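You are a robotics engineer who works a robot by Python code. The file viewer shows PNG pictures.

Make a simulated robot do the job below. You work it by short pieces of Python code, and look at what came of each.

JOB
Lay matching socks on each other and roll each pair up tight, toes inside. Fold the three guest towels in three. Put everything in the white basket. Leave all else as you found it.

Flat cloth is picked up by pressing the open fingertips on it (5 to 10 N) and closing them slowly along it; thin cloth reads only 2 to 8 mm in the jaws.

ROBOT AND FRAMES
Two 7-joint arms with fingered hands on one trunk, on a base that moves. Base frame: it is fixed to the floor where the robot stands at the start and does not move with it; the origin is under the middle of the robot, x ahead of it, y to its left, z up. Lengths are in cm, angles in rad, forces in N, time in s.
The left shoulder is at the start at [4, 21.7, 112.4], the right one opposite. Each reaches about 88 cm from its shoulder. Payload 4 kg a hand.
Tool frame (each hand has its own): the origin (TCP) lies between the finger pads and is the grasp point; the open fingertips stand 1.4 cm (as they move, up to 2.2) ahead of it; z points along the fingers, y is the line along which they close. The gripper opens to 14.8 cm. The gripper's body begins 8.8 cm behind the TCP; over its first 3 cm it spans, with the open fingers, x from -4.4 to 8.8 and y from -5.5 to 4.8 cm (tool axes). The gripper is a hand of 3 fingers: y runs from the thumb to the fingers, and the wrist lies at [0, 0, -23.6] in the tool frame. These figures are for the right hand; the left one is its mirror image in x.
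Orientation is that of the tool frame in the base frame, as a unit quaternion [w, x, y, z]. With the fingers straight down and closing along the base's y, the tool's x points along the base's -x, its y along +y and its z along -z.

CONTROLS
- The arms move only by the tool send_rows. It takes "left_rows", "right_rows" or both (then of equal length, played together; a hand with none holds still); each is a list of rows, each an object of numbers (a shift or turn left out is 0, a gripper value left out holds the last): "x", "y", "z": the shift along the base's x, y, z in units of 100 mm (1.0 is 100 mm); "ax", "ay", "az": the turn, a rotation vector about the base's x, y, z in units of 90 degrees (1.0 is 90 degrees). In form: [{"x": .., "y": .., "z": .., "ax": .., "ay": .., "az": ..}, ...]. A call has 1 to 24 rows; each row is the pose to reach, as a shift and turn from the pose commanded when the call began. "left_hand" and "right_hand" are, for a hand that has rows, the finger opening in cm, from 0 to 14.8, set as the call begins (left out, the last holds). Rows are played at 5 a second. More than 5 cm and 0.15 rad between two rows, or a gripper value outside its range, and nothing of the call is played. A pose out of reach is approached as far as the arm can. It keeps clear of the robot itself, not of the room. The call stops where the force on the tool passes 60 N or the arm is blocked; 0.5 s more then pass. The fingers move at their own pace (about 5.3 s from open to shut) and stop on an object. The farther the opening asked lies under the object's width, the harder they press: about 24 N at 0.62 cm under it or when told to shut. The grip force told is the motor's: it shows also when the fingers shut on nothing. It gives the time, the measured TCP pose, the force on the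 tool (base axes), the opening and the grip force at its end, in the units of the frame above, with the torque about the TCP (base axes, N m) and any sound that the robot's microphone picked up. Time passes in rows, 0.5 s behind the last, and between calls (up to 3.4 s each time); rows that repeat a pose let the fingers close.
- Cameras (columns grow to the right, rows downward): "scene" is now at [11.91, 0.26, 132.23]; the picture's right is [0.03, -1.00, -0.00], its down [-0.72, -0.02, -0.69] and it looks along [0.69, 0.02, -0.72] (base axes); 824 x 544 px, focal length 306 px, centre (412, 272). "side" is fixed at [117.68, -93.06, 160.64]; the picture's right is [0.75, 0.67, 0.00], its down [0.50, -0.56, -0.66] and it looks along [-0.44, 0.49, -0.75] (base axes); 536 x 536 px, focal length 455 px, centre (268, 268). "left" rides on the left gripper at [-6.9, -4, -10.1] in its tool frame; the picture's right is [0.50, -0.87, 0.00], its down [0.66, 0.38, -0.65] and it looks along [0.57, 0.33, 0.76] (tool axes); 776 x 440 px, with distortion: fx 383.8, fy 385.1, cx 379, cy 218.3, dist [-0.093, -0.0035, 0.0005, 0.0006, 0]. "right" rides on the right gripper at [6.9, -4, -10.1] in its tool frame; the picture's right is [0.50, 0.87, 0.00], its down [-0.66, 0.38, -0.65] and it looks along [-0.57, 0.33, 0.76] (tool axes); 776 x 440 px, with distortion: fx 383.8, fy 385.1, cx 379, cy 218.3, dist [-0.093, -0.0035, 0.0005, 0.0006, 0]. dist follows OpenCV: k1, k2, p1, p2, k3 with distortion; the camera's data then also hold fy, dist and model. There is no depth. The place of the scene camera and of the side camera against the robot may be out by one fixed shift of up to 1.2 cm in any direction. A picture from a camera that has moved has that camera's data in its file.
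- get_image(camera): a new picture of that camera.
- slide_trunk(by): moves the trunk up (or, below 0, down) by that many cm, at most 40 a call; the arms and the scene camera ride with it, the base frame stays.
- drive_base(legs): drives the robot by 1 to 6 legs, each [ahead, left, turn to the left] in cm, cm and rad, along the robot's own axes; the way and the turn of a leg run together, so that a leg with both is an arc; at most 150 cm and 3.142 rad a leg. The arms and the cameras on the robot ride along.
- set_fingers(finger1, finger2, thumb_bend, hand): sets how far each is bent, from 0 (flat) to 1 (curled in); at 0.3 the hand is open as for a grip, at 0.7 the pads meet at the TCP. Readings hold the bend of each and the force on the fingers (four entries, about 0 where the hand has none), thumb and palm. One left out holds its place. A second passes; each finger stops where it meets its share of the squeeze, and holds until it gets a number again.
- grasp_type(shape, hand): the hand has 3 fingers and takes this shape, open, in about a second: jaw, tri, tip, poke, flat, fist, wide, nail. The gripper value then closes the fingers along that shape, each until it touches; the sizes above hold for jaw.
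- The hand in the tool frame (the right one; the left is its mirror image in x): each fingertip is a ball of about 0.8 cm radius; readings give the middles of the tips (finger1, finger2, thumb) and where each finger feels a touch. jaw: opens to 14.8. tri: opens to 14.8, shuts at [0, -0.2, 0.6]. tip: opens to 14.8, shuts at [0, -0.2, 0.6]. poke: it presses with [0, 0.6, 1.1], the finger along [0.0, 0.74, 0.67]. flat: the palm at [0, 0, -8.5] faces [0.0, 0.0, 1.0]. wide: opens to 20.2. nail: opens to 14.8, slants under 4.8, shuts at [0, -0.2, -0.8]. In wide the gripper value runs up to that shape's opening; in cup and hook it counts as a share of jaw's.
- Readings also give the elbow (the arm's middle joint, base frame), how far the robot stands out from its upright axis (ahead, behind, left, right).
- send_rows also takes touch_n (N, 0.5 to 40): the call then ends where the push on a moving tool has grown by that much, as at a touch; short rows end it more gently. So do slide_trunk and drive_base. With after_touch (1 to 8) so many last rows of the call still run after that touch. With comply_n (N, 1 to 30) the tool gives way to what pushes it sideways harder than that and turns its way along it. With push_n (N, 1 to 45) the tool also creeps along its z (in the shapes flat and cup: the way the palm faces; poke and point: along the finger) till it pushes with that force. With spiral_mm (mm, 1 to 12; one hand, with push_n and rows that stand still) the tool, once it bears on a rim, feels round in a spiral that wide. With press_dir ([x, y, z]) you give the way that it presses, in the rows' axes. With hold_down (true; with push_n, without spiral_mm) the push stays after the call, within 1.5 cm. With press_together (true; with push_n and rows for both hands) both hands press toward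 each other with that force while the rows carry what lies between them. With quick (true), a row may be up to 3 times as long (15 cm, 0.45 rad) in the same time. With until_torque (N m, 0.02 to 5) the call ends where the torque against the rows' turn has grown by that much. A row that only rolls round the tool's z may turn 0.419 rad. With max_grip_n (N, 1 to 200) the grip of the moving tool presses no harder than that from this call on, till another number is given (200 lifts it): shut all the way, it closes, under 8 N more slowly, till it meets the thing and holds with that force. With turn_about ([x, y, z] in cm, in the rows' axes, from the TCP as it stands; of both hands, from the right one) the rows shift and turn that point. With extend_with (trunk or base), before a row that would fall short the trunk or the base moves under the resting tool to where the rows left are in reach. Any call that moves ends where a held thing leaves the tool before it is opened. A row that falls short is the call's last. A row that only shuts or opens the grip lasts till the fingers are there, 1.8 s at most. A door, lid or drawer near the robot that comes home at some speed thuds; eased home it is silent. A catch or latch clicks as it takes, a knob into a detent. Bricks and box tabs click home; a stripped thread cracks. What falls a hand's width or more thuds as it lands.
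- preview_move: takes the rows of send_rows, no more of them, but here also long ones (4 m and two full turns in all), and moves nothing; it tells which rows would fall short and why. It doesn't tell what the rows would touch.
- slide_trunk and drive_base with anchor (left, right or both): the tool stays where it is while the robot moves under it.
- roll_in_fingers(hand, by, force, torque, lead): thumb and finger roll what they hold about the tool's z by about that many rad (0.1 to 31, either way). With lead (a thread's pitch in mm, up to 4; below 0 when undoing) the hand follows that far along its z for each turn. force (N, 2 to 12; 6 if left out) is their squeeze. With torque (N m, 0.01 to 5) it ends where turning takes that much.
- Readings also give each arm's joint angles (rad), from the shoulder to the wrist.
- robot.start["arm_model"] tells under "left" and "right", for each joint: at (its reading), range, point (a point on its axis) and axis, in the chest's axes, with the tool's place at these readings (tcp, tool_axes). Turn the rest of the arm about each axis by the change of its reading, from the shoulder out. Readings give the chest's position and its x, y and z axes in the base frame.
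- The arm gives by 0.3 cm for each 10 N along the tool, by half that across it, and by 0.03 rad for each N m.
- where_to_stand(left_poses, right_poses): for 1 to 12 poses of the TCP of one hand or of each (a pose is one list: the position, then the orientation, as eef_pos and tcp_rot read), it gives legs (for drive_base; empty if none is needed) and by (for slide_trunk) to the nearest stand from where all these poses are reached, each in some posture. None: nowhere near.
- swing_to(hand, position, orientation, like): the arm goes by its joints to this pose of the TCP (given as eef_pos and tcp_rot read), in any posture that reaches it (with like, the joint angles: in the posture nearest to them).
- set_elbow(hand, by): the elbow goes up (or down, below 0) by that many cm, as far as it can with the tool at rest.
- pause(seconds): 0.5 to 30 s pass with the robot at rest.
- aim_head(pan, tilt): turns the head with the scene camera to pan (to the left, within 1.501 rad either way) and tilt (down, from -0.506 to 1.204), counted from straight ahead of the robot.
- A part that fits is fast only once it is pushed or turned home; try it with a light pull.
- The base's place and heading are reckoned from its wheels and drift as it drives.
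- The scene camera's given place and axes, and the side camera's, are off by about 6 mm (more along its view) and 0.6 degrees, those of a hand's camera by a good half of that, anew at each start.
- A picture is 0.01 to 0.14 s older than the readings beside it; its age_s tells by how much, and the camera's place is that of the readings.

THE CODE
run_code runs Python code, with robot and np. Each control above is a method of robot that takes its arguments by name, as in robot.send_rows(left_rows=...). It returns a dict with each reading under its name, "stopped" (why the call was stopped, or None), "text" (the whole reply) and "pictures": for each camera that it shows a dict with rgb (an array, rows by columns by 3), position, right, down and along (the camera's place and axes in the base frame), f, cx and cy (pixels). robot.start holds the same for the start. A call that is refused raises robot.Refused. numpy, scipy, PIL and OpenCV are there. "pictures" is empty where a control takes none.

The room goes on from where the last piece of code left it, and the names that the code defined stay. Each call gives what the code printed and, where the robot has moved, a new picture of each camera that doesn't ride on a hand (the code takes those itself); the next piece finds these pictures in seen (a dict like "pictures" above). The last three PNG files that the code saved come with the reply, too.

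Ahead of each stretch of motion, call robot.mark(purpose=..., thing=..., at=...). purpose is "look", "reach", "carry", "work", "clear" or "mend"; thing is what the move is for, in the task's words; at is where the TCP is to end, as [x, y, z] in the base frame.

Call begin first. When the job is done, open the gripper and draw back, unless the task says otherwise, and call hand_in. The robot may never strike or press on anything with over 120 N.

Request:
begin()

```text
The code runs in /workdir/runs/start0.
clock: 0.0
left_eef_pos: [53.29, 15.79, 97.75]
left_tcp_rot: [-0.001, -0.001, 1.0, 0.0]
left_contact_force: [0.0, 0.0, 0.0]
left_ft_torque: [0.0, 0.0, 0.0]
left_grip_width: 14.79
left_finger_force: 0.0
left_shape: jaw
left_bend: [0.3, 0.3, 0.3]
left_finger forces: [0.0, 0.1, 0.0, 0.1, 0.1, 0.0]
left_fingertips: [[-7.14, 4.11, 0.52], [7.16, 4.08, 0.59], [-0.04, -8.22, 0.63]]
left_joint angles: [1.752, 0.548, -1.562, 1.578, -2.11, 2.058, -1.223]
left_elbow: [36.2, 38.1, 118.3]
right_eef_pos: [39.64, -21.86, 92.15]
right_tcp_rot: [0.0, 0.001, 1.0, 0.0]
right_contact_force: [0.0, 0.0, 0.0]
right_ft_torque: [0.0, 0.0, 0.0]
right_grip_width: 14.79
right_finger_force: 0.0
right_shape: jaw
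right_bend: [0.3, 0.3, 0.3]
right_finger forces: [0.0, 0.0, 0.0, 0.0, 0.0, 0.0]
right_fingertips: [[7.08, 4.14, 0.62], [-7.08, 4.09, 0.62], [0.04, -8.22, 0.62]]
right_joint angles: [1.468, 0.866, -1.302, 2.204, -2.292, 2.197, 2.131]
right_elbow: [29.8, -47.6, 110.5]
trunk travel left (down, up): [-29.4, 21.1]
robot x, y, heading: [-0.07, 0.32, 0.003]
stands out: [63.0, 28.0, 45.0, 55.0]
chest position: [0.52, -0.05, 112.32]
chest axes: [[1.0, 0.0, -0.0046], [0.0, 1.0, 0.0004], [0.0046, -0.0004, 1.0]]
head pan, tilt: [0.035, 0.801]
at 0 s; pictures: scene, side
```

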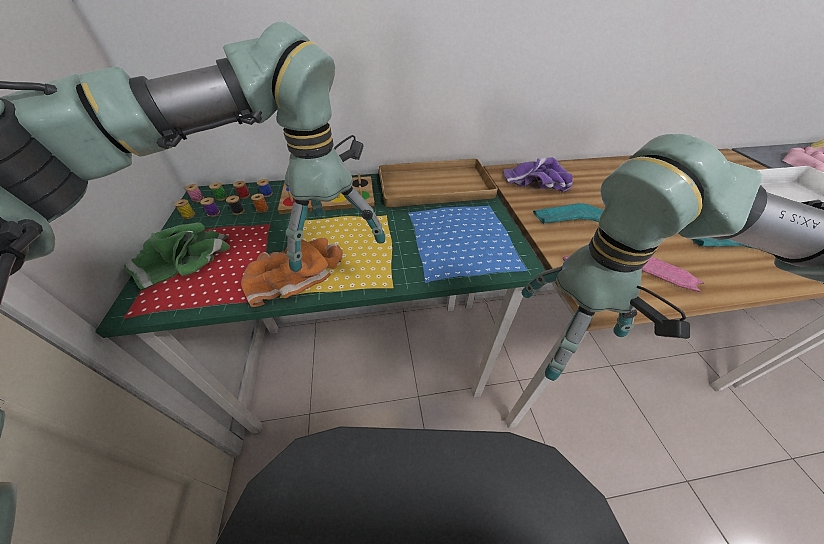

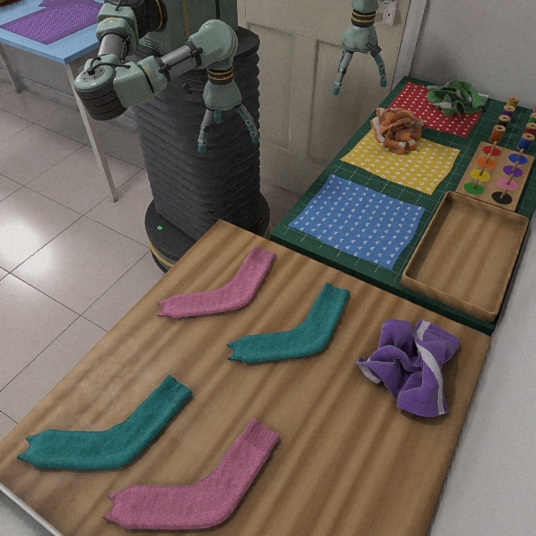

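```python
from PIL import Image
import cv2, json
print(robot.start.keys())
for k,v in robot.start['pictures'].items():
    print(k, {a:(b if a!='rgb' else b.shape) for a,b in v.items()})
print(robot.start['arm_model'])
def save(p,name,s=2,crop=None):
    im=p['rgb'] if isinstance(p,dict) else p
    if crop: im=im[crop[1]:crop[3],crop[0]:crop[2]]
    im=cv2.resize(np.ascontiguousarray(im),None,fx=s,fy=s,interpolation=cv2.INTER_CUBIC)
    Image.fromarray(im).save(name)
P0=robot.start['pictures']
save(P0['scene'],'a.png',2)
save(P0['side'],'b.png',2)
l=robot.get_image(camera='left'); r=robot.get_image(camera='right')
print(l.keys())
```

```text
dict_keys(['stopped', 'text', 'clock', 'left_eef_pos', 'left_tcp_rot', 'left_contact_force', 'left_ft_torque', 'left_grip_width', 'left_finger_force', 'left_shape', 'left_bend', 'left_finger forces', 'left_fingertips', 'left_joint angles', 'left_elbow', 'right_eef_pos', 'right_tcp_rot', 'right_contact_force', 'right_ft_torque', 'right_grip_width', 'right_finger_force', 'right_shape', 'right_bend', 'right_finger forces', 'right_fingertips', 'right_joint angles', 'right_elbow', 'trunk travel left (down, up)', 'robot x, y, heading', 'stands out', 'chest position', 'chest axes', 'head pan, tilt', 'pictures', 'arm_model'])
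scene {'position': array([ 11.91,   0.26, 132.23]), 'right': array([ 3.410e-02, -9.994e-01, -6.000e-04]), 'down': array([-0.7212, -0.0242, -0.6923]), 'along': array([ 0.6919,  0.0241, -0.7216]), 'f': 305.7, 'cx': 412.0, 'cy': 272.0, 'age_s': 0.022, 'rgb': (544, 824, 3)}
right {'position': array([ 32.69, -25.89, 102.11]), 'right': array([-4.980e-01,  8.672e-01,  8.000e-04]), 'down': array([0.657 , 0.3768, 0.653 ]), 'along': array([ 0.5659,  0.3257, -0.7574]), 'f': 383.8, 'cx': 379.0, 'cy': 218.3, 'fy': 385.1, 'dist': array([-0.093 , -0.0035,  0.0005,  0.0006,  0.    ]), 'model': 'radial', 'age_s': 0.031, 'rgb': (440, 776, 3)}
left {'position': array([ 60.21,  11.84, 107.89]), 'right': array([-0.4991, -0.8666,  0.0021]), 'down': array([-0.6538,  0.3781,  0.6554]), 'along': array([-0.5687,  0.3257, -0.7553]), 'f': 383.8, 'cx': 379.0, 'cy': 218.3, 'fy': 385.1, 'dist': array([-0.093 , -0.0035,  0.0005,  0.0006,  0.    ]), 'model': 'radial', 'age_s': 0.031, 'rgb': (440, 776, 3)}
side {'position': array([117.68, -93.06, 160.64]), 'right': array([0.7469, 0.665 , 0.    ]), 'down': array([ 0.5019, -0.5637, -0.656 ]), 'along': array([-0.4362,  0.4899, -0.7548]), 'f': 454.8, 'cx': 268.0, 'cy': 268.0, 'age_s': 0.092, 'rgb': (536, 536, 3)}
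{'left': {'at': [1.75196, 0.54734, -1.56155, 1.5769, -2.10975, 2.05705, -1.22348], 'range': [[-1.15192, 2.96706], [-0.40143, 2.56563], [-2.56563, 2.56563], [0.03491, 2.51327], [-2.86234, 2.86234], [-2.86234, 2.86234], [-3.00197, 3.00197]], 'point': [[3.48, 14.69, 0.09], [3.48, 21.7, 0.09], [12.68, 27.41, 1.82], [35.66, 38.15, 6.16], [42.68, 32.08, 7.57], [52.21, 15.89, 9.55], [52.25, 15.89, 4.05]], 'axis': [[0.0, -1.0, 0.0004], [-0.1848, 0.0004, 0.9828], [-0.8392, -0.5205, -0.1575], [0.1895, -0.0084, -0.9818], [-0.5046, 0.857, -0.1047], [0.2894, 0.8153, 0.5015], [-0.0072, 0.001, 1.0]], 'slides': [False, False, False, False, False, False, False], 'tcp': [52.38, 15.87, -14.02], 'tool_axes': [[-1.0, -0.0021, -0.0072], [-0.0021, 1.0, -0.001], [0.0072, -0.001, -1.0]]}, 'right': {'at': [1.46712, 0.86603, -1.30271, 2.20348, -2.29232, 2.19772, 2.13035], 'range': [[-1.15192, 2.96706], [-0.40143, 2.56563], [-2.56563, 2.56563], [0.03491, 2.51327], [-2.86234, 2.86234], [-2.86234, 2.86234], [-3.00197, 3.00197]], 'point': [[3.48, -14.59, 0.11], [3.48, -21.61, 0.11], [10.54, -29.95, -0.59], [29.3, -47.55, -1.65], [34.25, -39.81, 0.24], [38.58, -21.78, 3.86], [38.63, -21.78, -1.64]], 'axis': [[0.0, -1.0, 0.0004], [-0.099, -0.0004, -0.9951], [0.6447, -0.7618, -0.0638], [-0.1054, -0.1712, 0.9796], [0.2293, 0.9543, 0.1915], [-0.4541, 0.7344, -0.5043], [0.0088, -0.0002, -1.0]], 'slides': [False, False, False, False, False, False, False], 'tcp': [38.79, -21.78, -19.71], 'tool_axes': [[-1.0, 0.0015, -0.0088], [0.0014, 1.0, -0.0002], [0.0088, -0.0002, -1.0]]}}
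dict_keys(['stopped', 'text', 'taken', 'pictures'])
at 0 s; pictures: a.png, b.png
```

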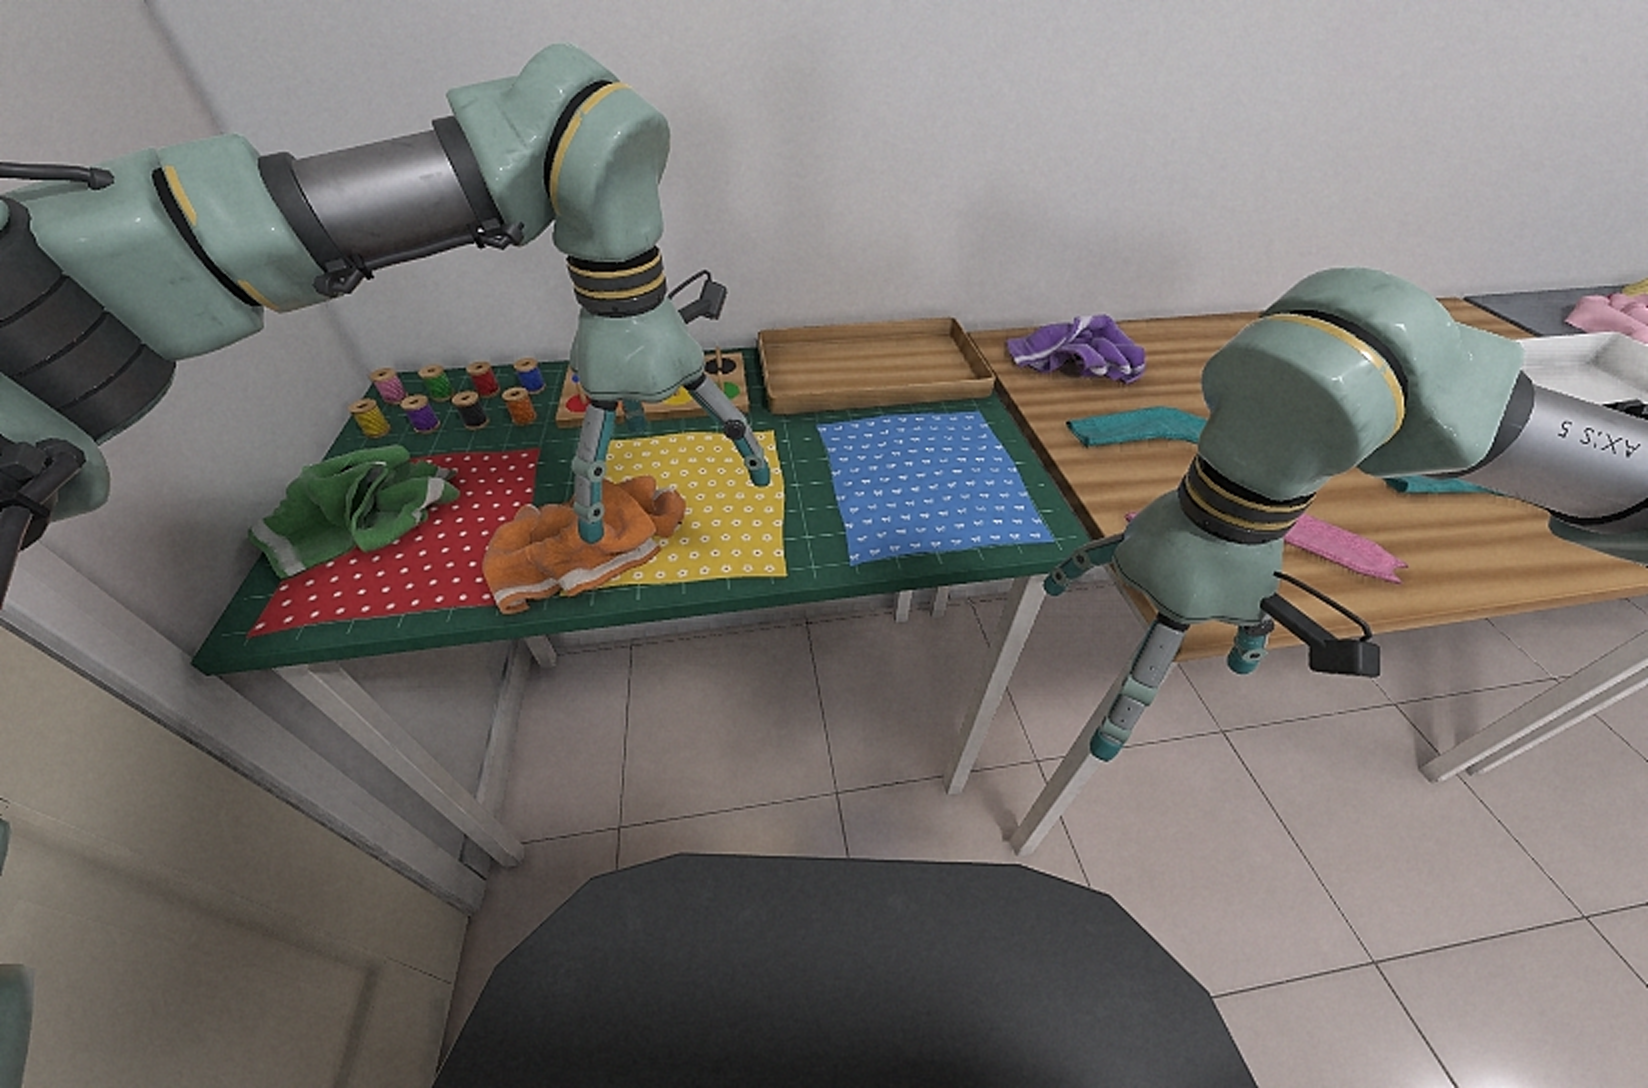

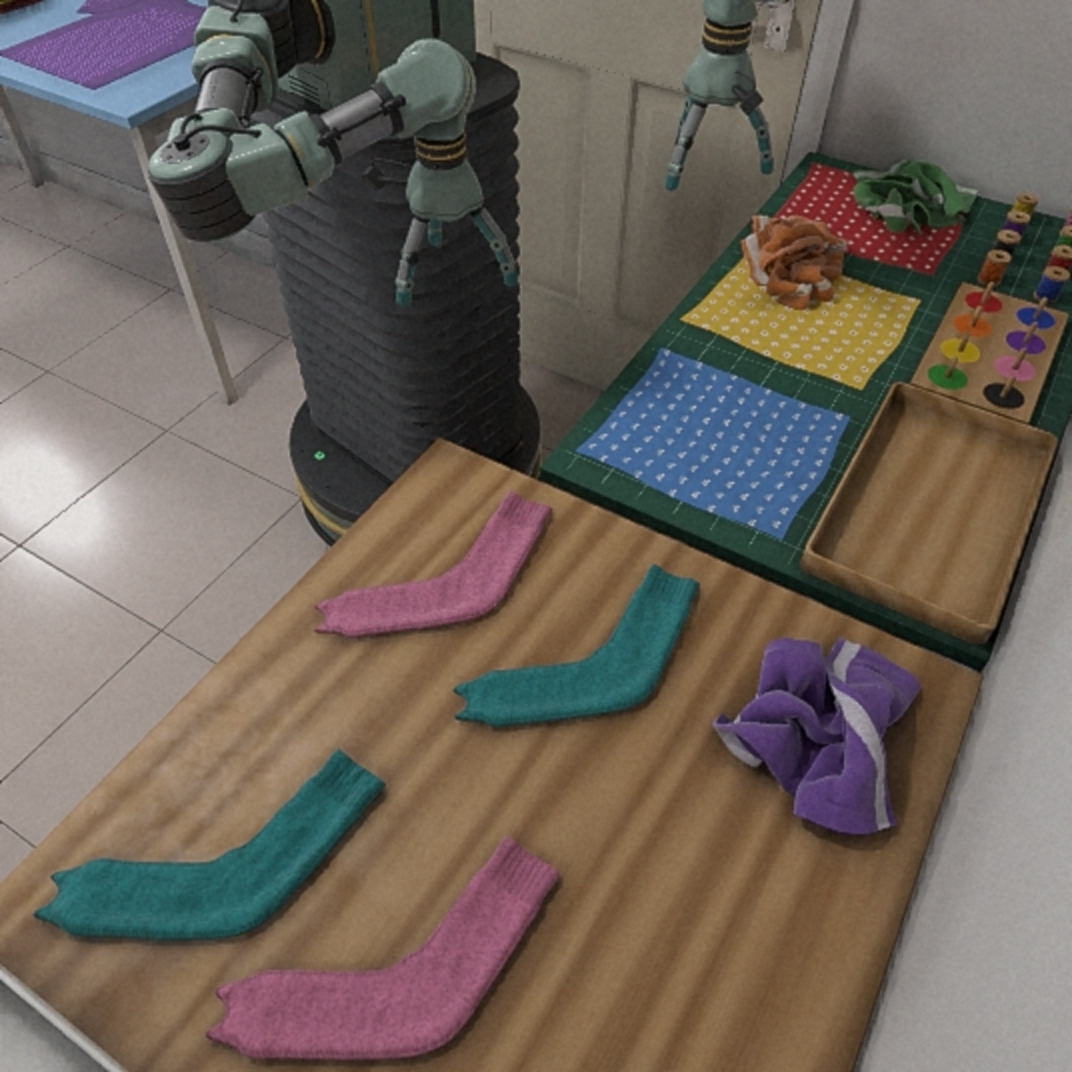

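```python
save(l['pictures']['left'],'a.png',2); save(r['pictures']['right'],'b.png',2)
save(P0['scene'],'c.png',4,crop=(500,100,824,350))
```

```text
at 0 s; pictures: a.png, b.png, c.png
```

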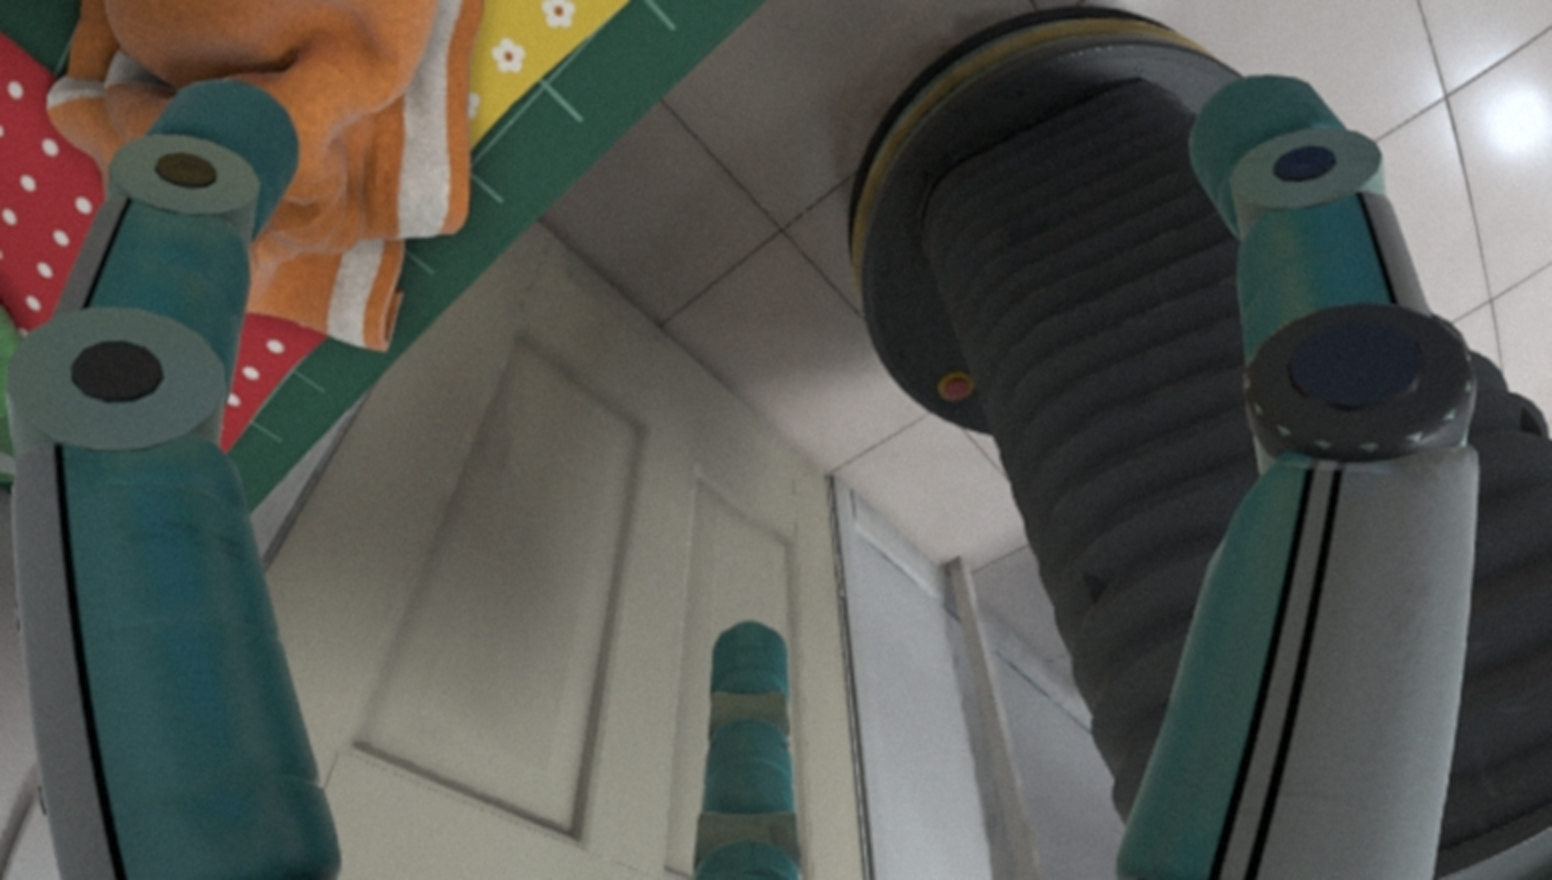

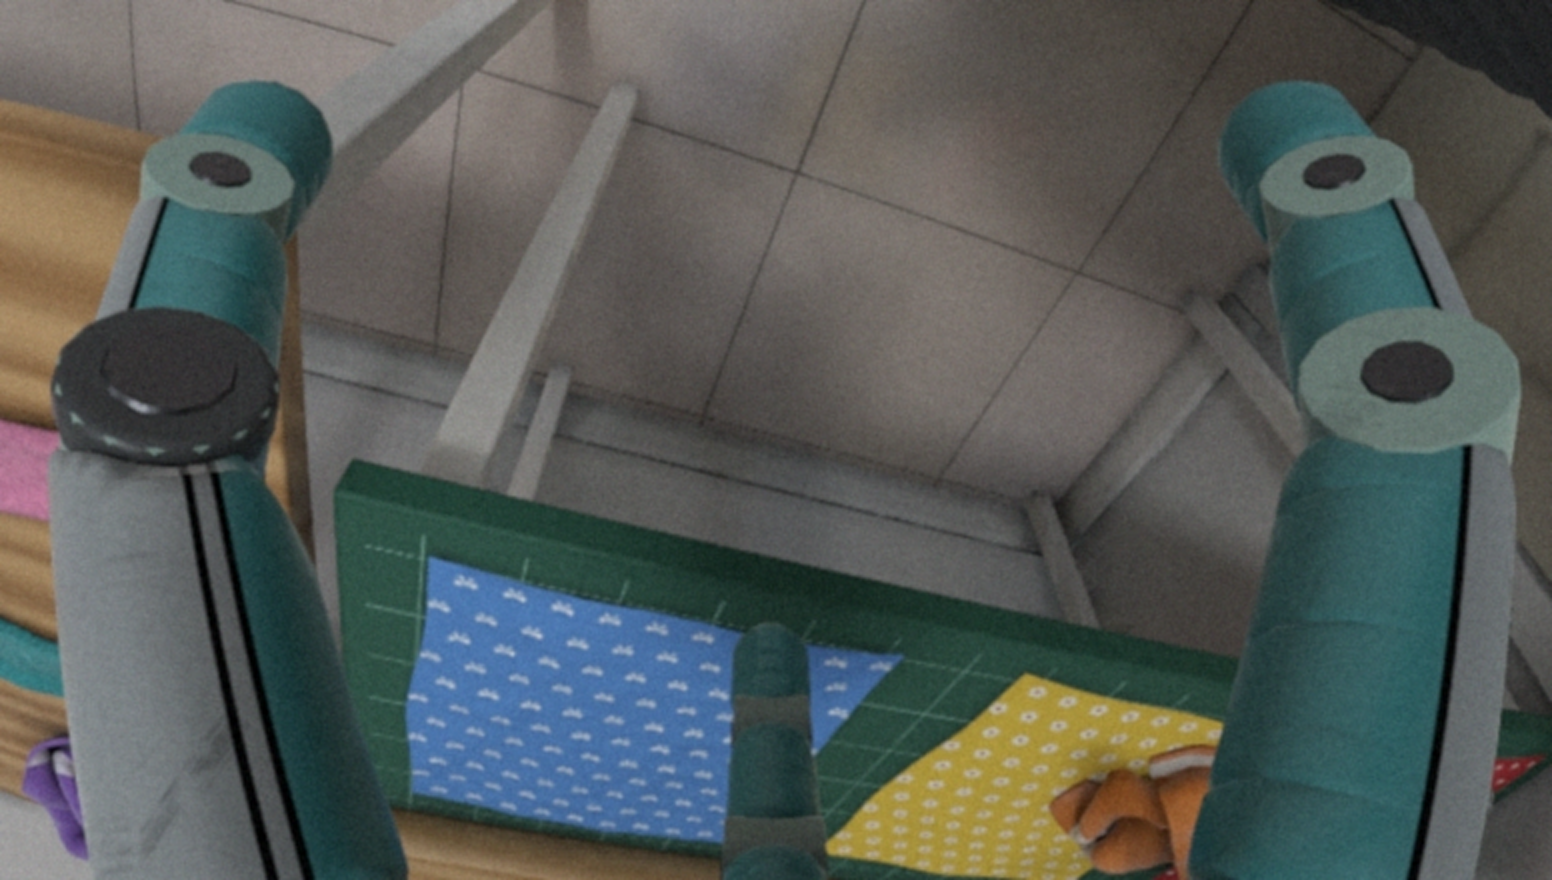

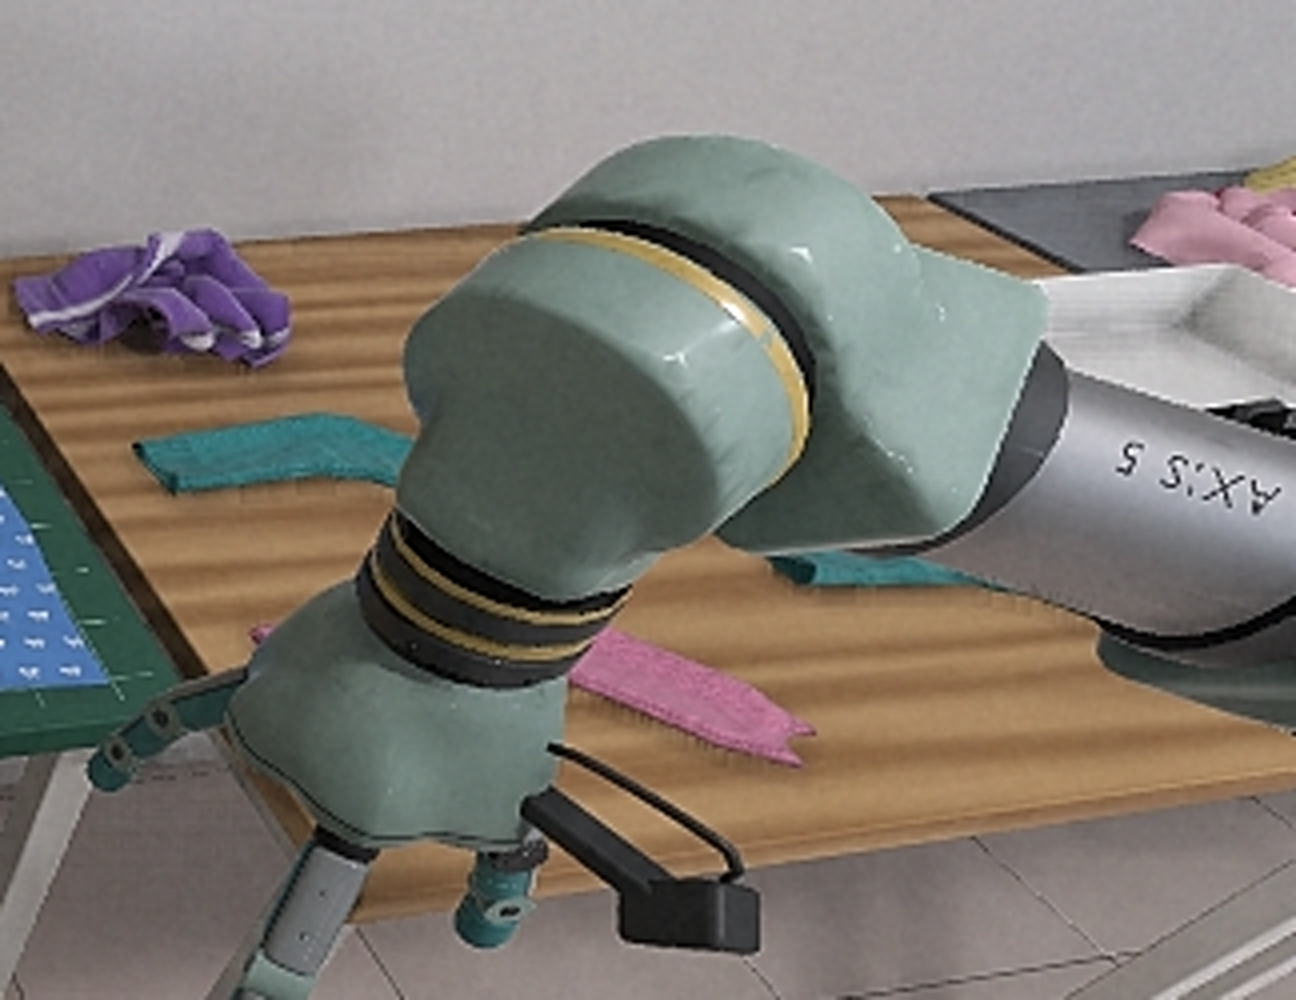

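```python
from scipy.spatial.transform import Rotation as Rot
def ray(p,u,v):
    if 'dist' in p:
        K=np.array([[p['f'],0,p['cx']],[0,p['fy'],p['cy']],[0,0,1]])
        x,y=cv2.undistortPoints(np.array([[[u,v]]],float),K,np.array(p['dist']))[0,0]
    else:
        x,y=(u-p['cx'])/p['f'],(v-p['cy'])/p['f']
    d=x*np.array(p['right'])+y*np.array(p['down'])+np.array(p['along'])
    return np.array(p['position'],float),d/np.linalg.norm(d)
def onz(p,u,v,z):
    o,d=ray(p,u,v); return o+d*(z-o[2])/d[2]
def tri(*obs):
    A=np.zeros((3,3));b=np.zeros(3);rs=[]
    for p,u,v in obs:
        o,d=ray(p,u,v);M=np.eye(3)-np.outer(d,d);A+=M;b+=M@o;rs.append((o,M))
    X=np.linalg.solve(A,b)
    return X.round(2),[round(float(np.linalg.norm(M@(X-o))),2) for o,M in rs]
def proj(p,X):
    X=np.atleast_2d(np.array(X,float))-np.array(p['position'])
    x=X@np.array(p['right']);y=X@np.array(p['down']);z=X@np.array(p['along'])
    x=x/z;y=y/z
    if 'dist' in p:
        k1,k2,p1,p2,k3=p['dist'];r2=x*x+y*y;f=1+k1*r2+k2*r2*r2
        x,y=x*f+2*p1*x*y+p2*(r2+2*x*x),y*f+p1*(r2+2*y*y)+2*p2*x*y
        return np.stack([x*p['f']+p['cx'],y*p['fy']+p['cy']],1)
    return np.stack([x*p['f']+p['cx'],y*p['f']+p['cy']],1)
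S,D=P0['scene'],P0['side']
print('blue near right',tri((S,1055/2,541/2),(D,579/2,452/2)))
print('blue near left',tri((S,851/2,565/2),(D,665/2,348/2)))
print('blue far left',tri((S,817/2,425/2),(D,850/2,414/2)))
print('blue far right',tri((S,979/2,412/2),(D,782/2,540/2)))
print('yellow near right',tri((S,787/2,575/2),(D,681/2,320/2)))
print('green table near left',tri((S,192/2,662/2),(D,809/2,152/2)))
print('wood near left',tri((S,500+355/4,100+915/4),(D,441/2,438/2)))
print('pink toe a',tri((S,500+800/4,100+765/4),(D,316/2,605/2)))
print('pink toe b',tri((S,500+818/4,100+733/4),(D,315/2,631/2)))
print('teal cuff a',tri((S,500+175/4,100+492/4),(D,655/2,565/2)))
print('teal cuff b',tri((S,500+135/4,100+445/4),(D,699/2,583/2)))
def topview(p,z,xr,yr,s=8):
    xs=np.arange(xr[1],xr[0],-1/s);ys=np.arange(yr[1],yr[0],-1/s)
    XX,YY=np.meshgrid(xs,ys,indexing='ij')
    pts=np.stack([XX.ravel(),YY.ravel(),np.full(XX.size,z)],1)
    uv=proj(p,pts)
    dep=(pts-np.array(p['position']))@np.array(p['along'])
    uv[dep<1]=-100
    uv=uv.reshape(XX.shape+(2,)).astype(np.float32)
    im=cv2.remap(np.ascontiguousarray(p['rgb']),uv[...,0]-0.5*('dist' not in p),uv[...,1]-0.5*('dist' not in p),cv2.INTER_CUBIC)
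    return im
def gridded(im,xr,yr,s,step=10):
    im=im.copy();ov=im.copy()
    for x in range(int(np.ceil(xr[0]/step)*step),int(xr[1])+1,step):
        r=int(round((xr[1]-x)*s));cv2.line(ov,(0,r),(im.shape[1],r),(255,255,255),1)
    for y in range(int(np.ceil(yr[0]/step)*step),int(yr[1])+1,step):
        c=int(round((yr[1]-y)*s));cv2.line(ov,(c,0),(c,im.shape[0]),(255,255,255),1)
    im=cv2.addWeighted(im,0.7,ov,0.3,0)
    for x in range(int(np.ceil(xr[0]/step)*step),int(xr[1])+1,step):
        r=int(round((xr[1]-x)*s));cv2.putText(im,str(x),(2,r-2),0,0.45,(255,255,0),1)
    for y in range(int(np.ceil(yr[0]/step)*step),int(yr[1])+1,step):
        c=int(round((yr[1]-y)*s));cv2.putText(im,str(y),(c+2,12),0,0.45,(255,255,0),1)
    return im
def tv(p,z,xr,yr,name,s=8,step=10):
    Image.fromarray(gridded(topview(p,z,xr,yr,s),xr,yr,s,step)).save(name)
```

```text
blue near right (array([ 64.83, -25.8 ,  78.83]), [0.32, 0.32])
blue near left (array([60.23, -0.94, 78.79]), [0.41, 0.41])
blue far left (array([87.57,  4.03, 79.01]), [0.17, 0.17])
blue far right (array([ 92.48, -20.76,  78.44]), [0.08, 0.08])
yellow near right (array([58.12,  6.27, 78.9 ]), [0.18, 0.18])
green table near left (array([44.61, 66.77, 78.26]), [0.03, 0.03])
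wood near left (array([ 48.89, -35.13,  78.03]), [0.24, 0.24])
pink toe a (array([ 59.06, -63.88,  78.93]), [0.18, 0.18])
pink toe b (array([ 61.63, -66.29,  78.94]), [0.05, 0.05])
teal cuff a (array([ 83.66, -34.6 ,  79.12]), [0.28, 0.28])
teal cuff b (array([ 89.09, -33.23,  79.16]), [0.08, 0.08])
at 0 s; pictures: none, as the robot has not moved
```

```python
tv(S,78.4,(20,150),(-160,80),'a.png',6)
tv(D,78.4,(30,135),(-125,-10),'b.png',9)
```

```text
at 0 s; pictures: a.png, b.png
```

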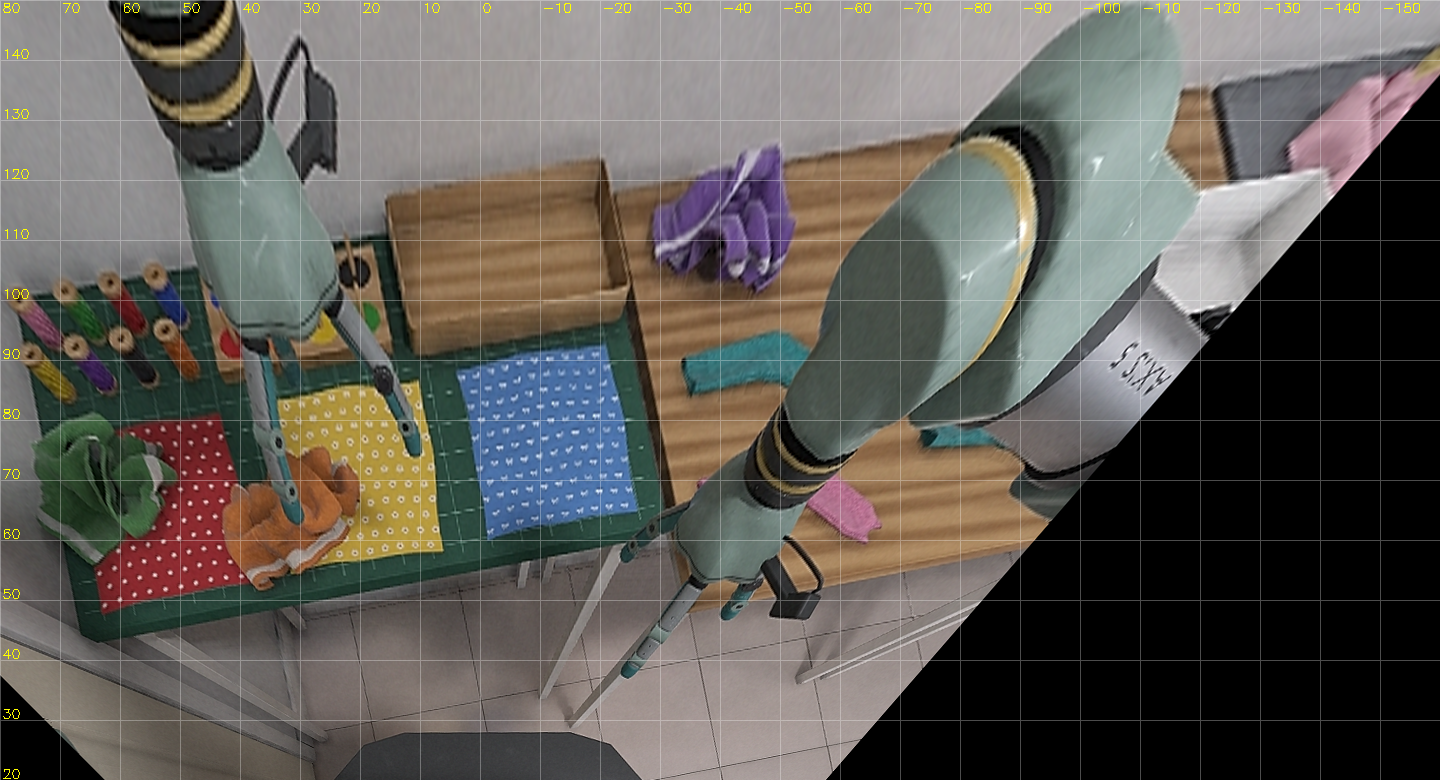

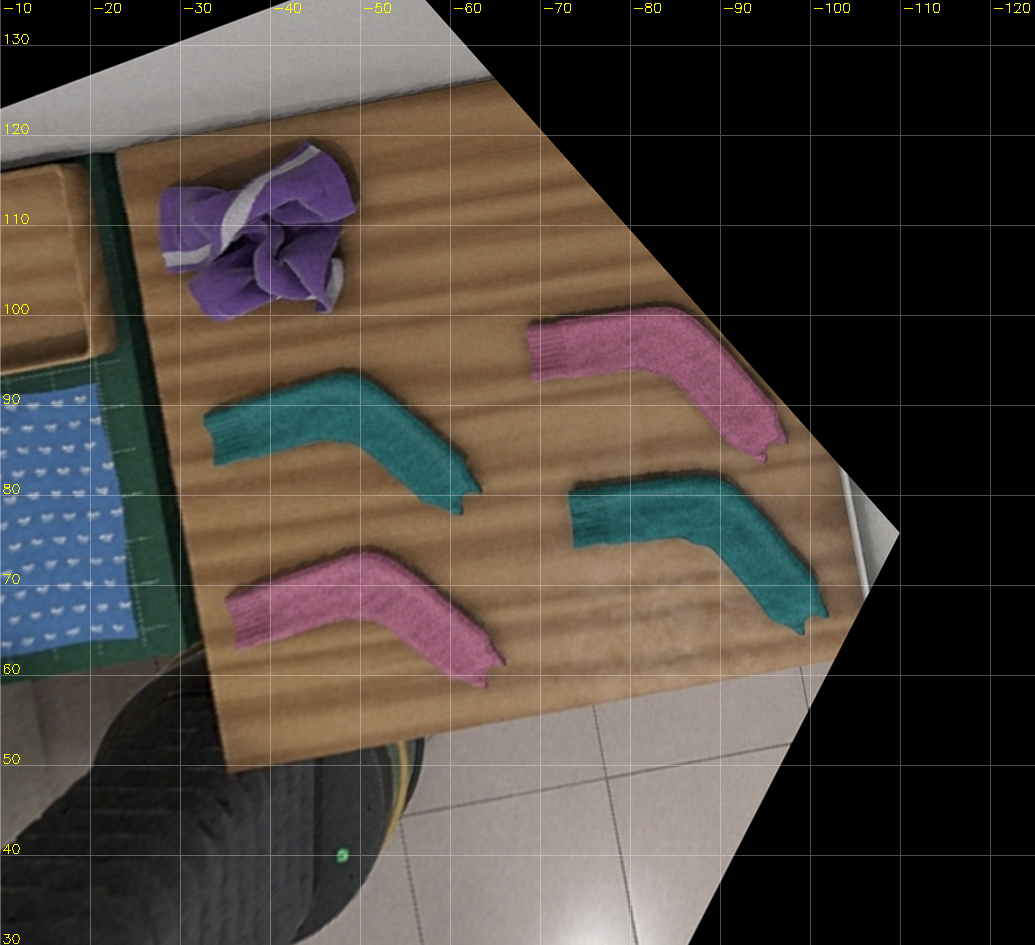

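```python
import time
print('col top front-left?',tri((S,680/2,853/2),(D,519/2,75/2)),tri((S,1020/2,865/2),(D,519/2,75/2)),tri((S,590/2,880/2),(D,519/2,75/2)))
print('blue table corner',onz(D,65,60,78), 'leg foot',onz(D,116,200,0))
print('wood leg foot',onz(S,1022/2,850/2,0),onz(S,1432/2,778/2,0),onz(S,955/2,792/2,0),onz(S,515/2,860/2,0))
robot.mark(purpose='look',thing='white basket',at=[39.6,-21.9,92.2])
o=robot.aim_head(pan=-0.95,tilt=0.65)
print(o['text'])
```

```text
col top front-left? (array([ 21.79,   8.4 , 103.17]), [1.76, 1.76]) (array([ 24.34,  -2.1 , 107.54]), [6.88, 6.88]) (array([ 20.11,  11.65, 102.1 ]), [0.73, 0.73])
blue table corner [-63.87331854 -11.12876167  78.        ] leg foot [-68.43581445  -6.97401037   0.        ]
wood leg foot [ 54.24073359 -38.31718863   0.        ] [  72.15894513 -130.87763488    0.        ] [ 65.54734498 -26.09910841   0.        ] [48.90566408 63.57280505  0.        ]
clock: 1.7
left_eef_pos: [53.32, 15.74, 97.72]
left_tcp_rot: [-0.002, -0.001, 1.0, 0.0]
left_contact_force: [-0.1, -0.1, 0.1]
left_ft_torque: [0.01, -0.01, -0.01]
left_grip_width: 14.79
left_finger_force: 0.1
left_shape: jaw
left_bend: [0.3, 0.3, 0.3]
left_finger forces: [0.0, 0.0, 0.0, 0.1, 0.1, 0.0]
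left_fingertips: [[-7.14, 4.11, 0.52], [7.16, 4.08, 0.59], [-0.04, -8.22, 0.63]]
left_joint angles: [1.752, 0.545, -1.562, 1.574, -2.11, 2.058, -1.225]
left_elbow: [36.2, 38.0, 118.3]
right_eef_pos: [39.66, -21.92, 92.12]
right_tcp_rot: [-0.001, 0.001, 1.0, 0.001]
right_contact_force: [-0.1, 0.2, -0.1]
right_ft_torque: [-0.03, -0.02, -0.01]
right_grip_width: 14.79
right_finger_force: 0.0
right_shape: jaw
right_bend: [0.3, 0.3, 0.3]
right_finger forces: [0.0, 0.0, 0.0, 0.0, 0.0, 0.0]
right_fingertips: [[7.08, 4.14, 0.62], [-7.08, 4.09, 0.62], [0.04, -8.22, 0.62]]
right_joint angles: [1.466, 0.867, -1.302, 2.203, -2.292, 2.197, 2.128]
right_elbow: [29.8, -47.6, 110.5]
trunk travel left (down, up): [-29.4, 21.1]
robot x, y, heading: [-0.07, 0.32, 0.003]
stands out: [63.0, 28.0, 45.0, 55.0]
chest position: [0.52, -0.05, 112.32]
chest axes: [[1.0, 0.0, -0.0046], [0.0, 1.0, 0.0005], [0.0046, -0.0005, 1.0]]
head pan, tilt: [-0.949, 0.651]
at 2 s; pictures: scene, side
```

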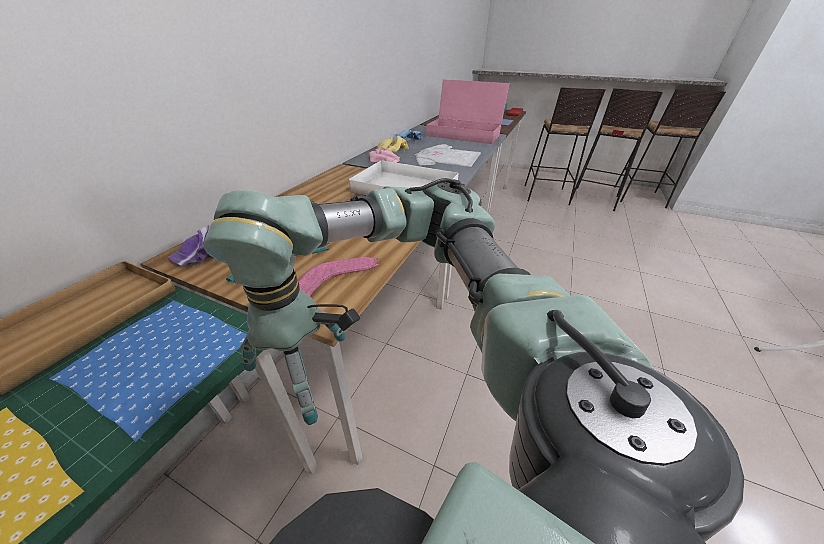

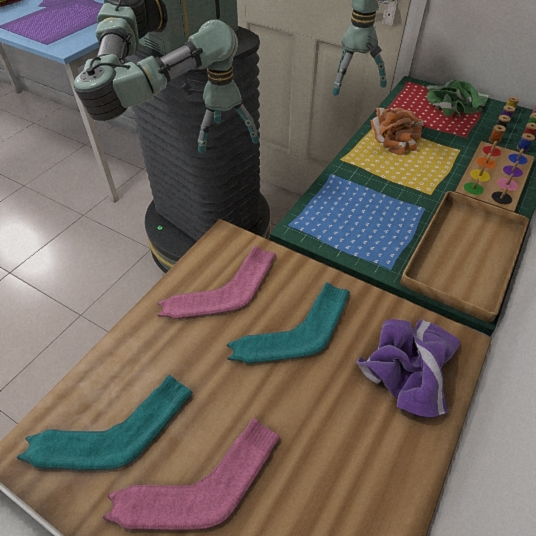

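```python
S1=seen['scene']
save(S1,'a.png',6,crop=(330,70,540,220))
print(tri((S1,350,180),(S,500+1050/4,100+283/4)))
print(tri((S1,381,161),(S,500+1230/4,100+264/4)))
print(S1['position'])
```

```text
(array([ 63.73, -59.26, 105.86]), [0.03, 0.03])
(array([ 103.72, -116.92,   87.84]), [0.47, 0.47])
[  8.5   -8.27 133.71]
at 2 s; pictures: a.png
```

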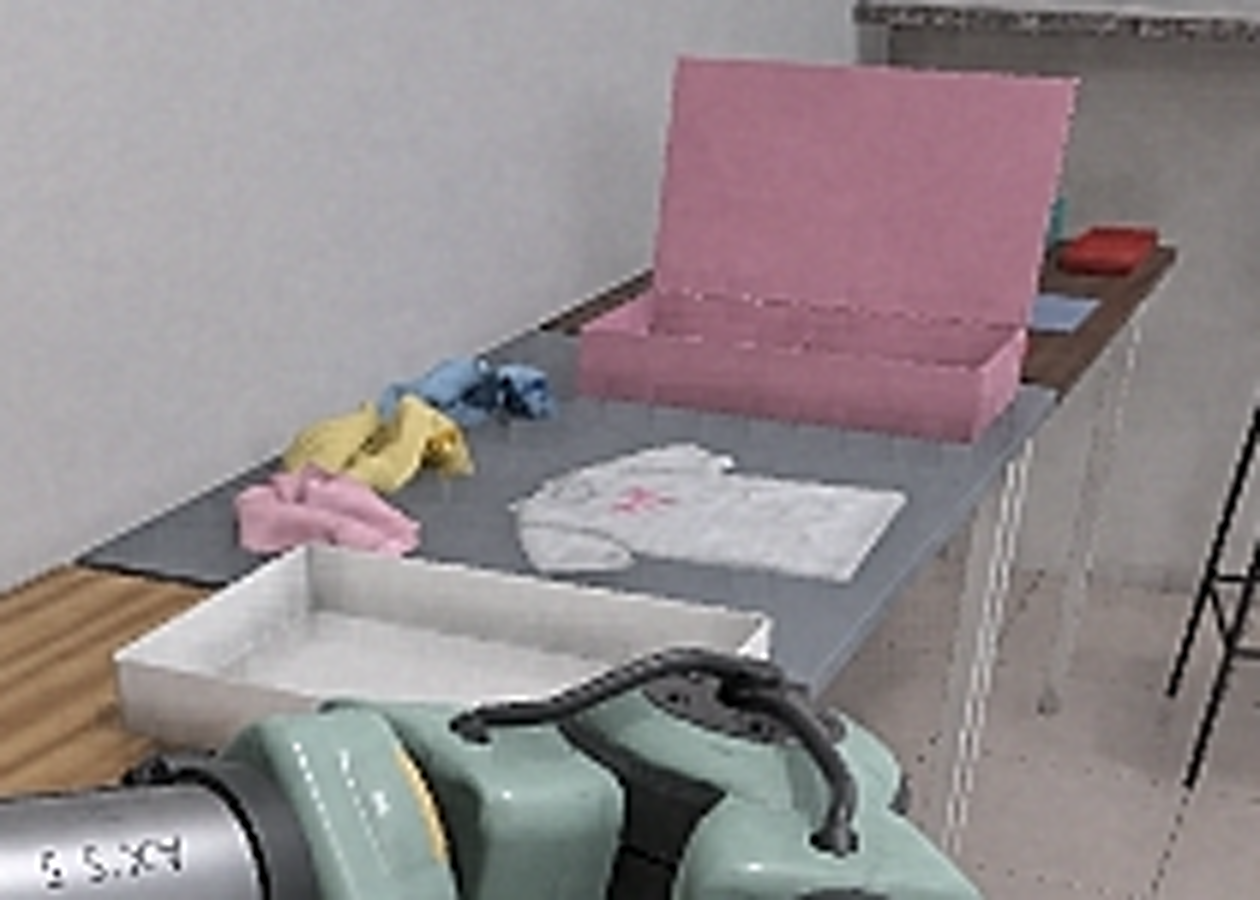

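```python
from scipy.spatial.transform import Slerp
from scipy.optimize import least_squares
TH=0.183
RT=Rot.from_rotvec([0,0,TH])
def B(p): return RT.apply(np.array(p,float))      # table frame -> base
def T(p): return RT.inv().apply(np.array(p,float))
def q2R(q): return Rot.from_quat([q[1],q[2],q[3],q[0]])
def R2q(R):
    x,y,z,w=R.as_quat(); return [float(w),float(x),float(y),float(z)]
RDOWN=Rot.from_matrix(np.diag([-1.,1,-1]))
def ori(yaw,tilt=0,lean=0):
    """table frame. yaw: direction (deg, from +u, ccw) of tool y (thumb->fingers); tilt deg: wrist leans towards direction lean"""
    R=Rot.from_euler('z',yaw-90,degrees=True)*RDOWN
    a=np.radians(lean); ax=np.array([-np.sin(a),np.cos(a),0])
    return Rot.from_rotvec(ax*np.radians(tilt))*R
AM=robot.start['arm_model']
def fk(h,q,pts=False):
    m=AM[h];R=np.eye(3);t=np.zeros(3);P=[]
    for i in range(7):
        a=np.array(m['axis'][i]);a=a/np.linalg.norm(a);p=np.array(m['point'][i])
        P.append(R@p+t)
        Ri=Rot.from_rotvec(a*(q[i]-m['at'][i])).as_matrix()
        t=R@(p-Ri@p)+t;R=R@Ri
    pos=R@np.array(m['tcp'])+t;Rm=R@np.array(m['tool_axes']).T
    return (pos,Rm,P) if pts else (pos,Rm)
def ik(h,pos,R,q0=None,w=0.3):
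    m=AM[h];q0=np.array(m['at'] if q0 is None else q0,float);lo,hi=np.array(m['range']).T
    Rm=R.as_matrix()
    def f(q):
        p,r=fk(h,q);return np.r_[p-pos,20*Rot.from_matrix(r@Rm.T).as_rotvec(),w*(q-q0)*np.array([1,1,1,.3,.3,.3,.1])]
    s=least_squares(f,np.clip(q0,lo+.06,hi-.06),bounds=(lo+.05,hi-.05))
    e=f(s.x);return s.x,float(np.linalg.norm(e[:6]))
st=o
for h in('left','right'):
    p,r=fk(h,st[h+'_joint angles']);print(p+st['chest position'],st[h+'_eef_pos'])
tvT=None
def topviewT(p,z,ur,vr,s=8,off=(0,0,0)):
    us=np.arange(ur[1],ur[0],-1/s);vs=np.arange(vr[1],vr[0],-1/s)
    UU,VV=np.meshgrid(us,vs,indexing='ij')
    pts=B(np.stack([UU.ravel(),VV.ravel(),np.full(UU.size,z)],1))
    uv=proj(p,pts);dep=(pts-np.array(p['position']))@np.array(p['along']);uv[dep<1]=-100
    if 'dist' in p:
        X=pts-np.array(p['position']);r2=((X@np.array(p['right']))**2+(X@np.array(p['down']))**2)/np.maximum(dep,1e-3)**2;uv[r2>2.2]=-100
    uv=uv.reshape(UU.shape+(2,)).astype(np.float32)
    return cv2.remap(np.ascontiguousarray(p['rgb']),uv[...,0]-0.5,uv[...,1]-0.5,cv2.INTER_CUBIC)
def tvT(p,z,ur,vr,name,s=8,step=10):
    im=gridded(topviewT(p,z,ur,vr,s),ur,vr,s,step)
    if name: Image.fromarray(im).save(name)
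    return im
tvT(D,79.0,(38,115),(-122,-40),'a.png',14,5)
save(D,'b.png',8,crop=(10,360,200,490))
print([T(onz(S1,u,v,85.5)).round(1) for u,v in [(330+116/6,70+657/6),(330+305/6,70+547/6),(330+770/6,70+617/6)]])
```

```text
[52.93394648 15.76845977 98.29755705] [53.32, 15.74, 97.72]
[ 39.31423653 -21.85258206  92.59007454] [39.66, -21.92, 92.12]
[array([  85.3, -114.1,   85.5]), array([  85.3, -141.3,   85.5]), array([  45.8, -142.1,   85.5])]
at 2 s; pictures: a.png, b.png
```

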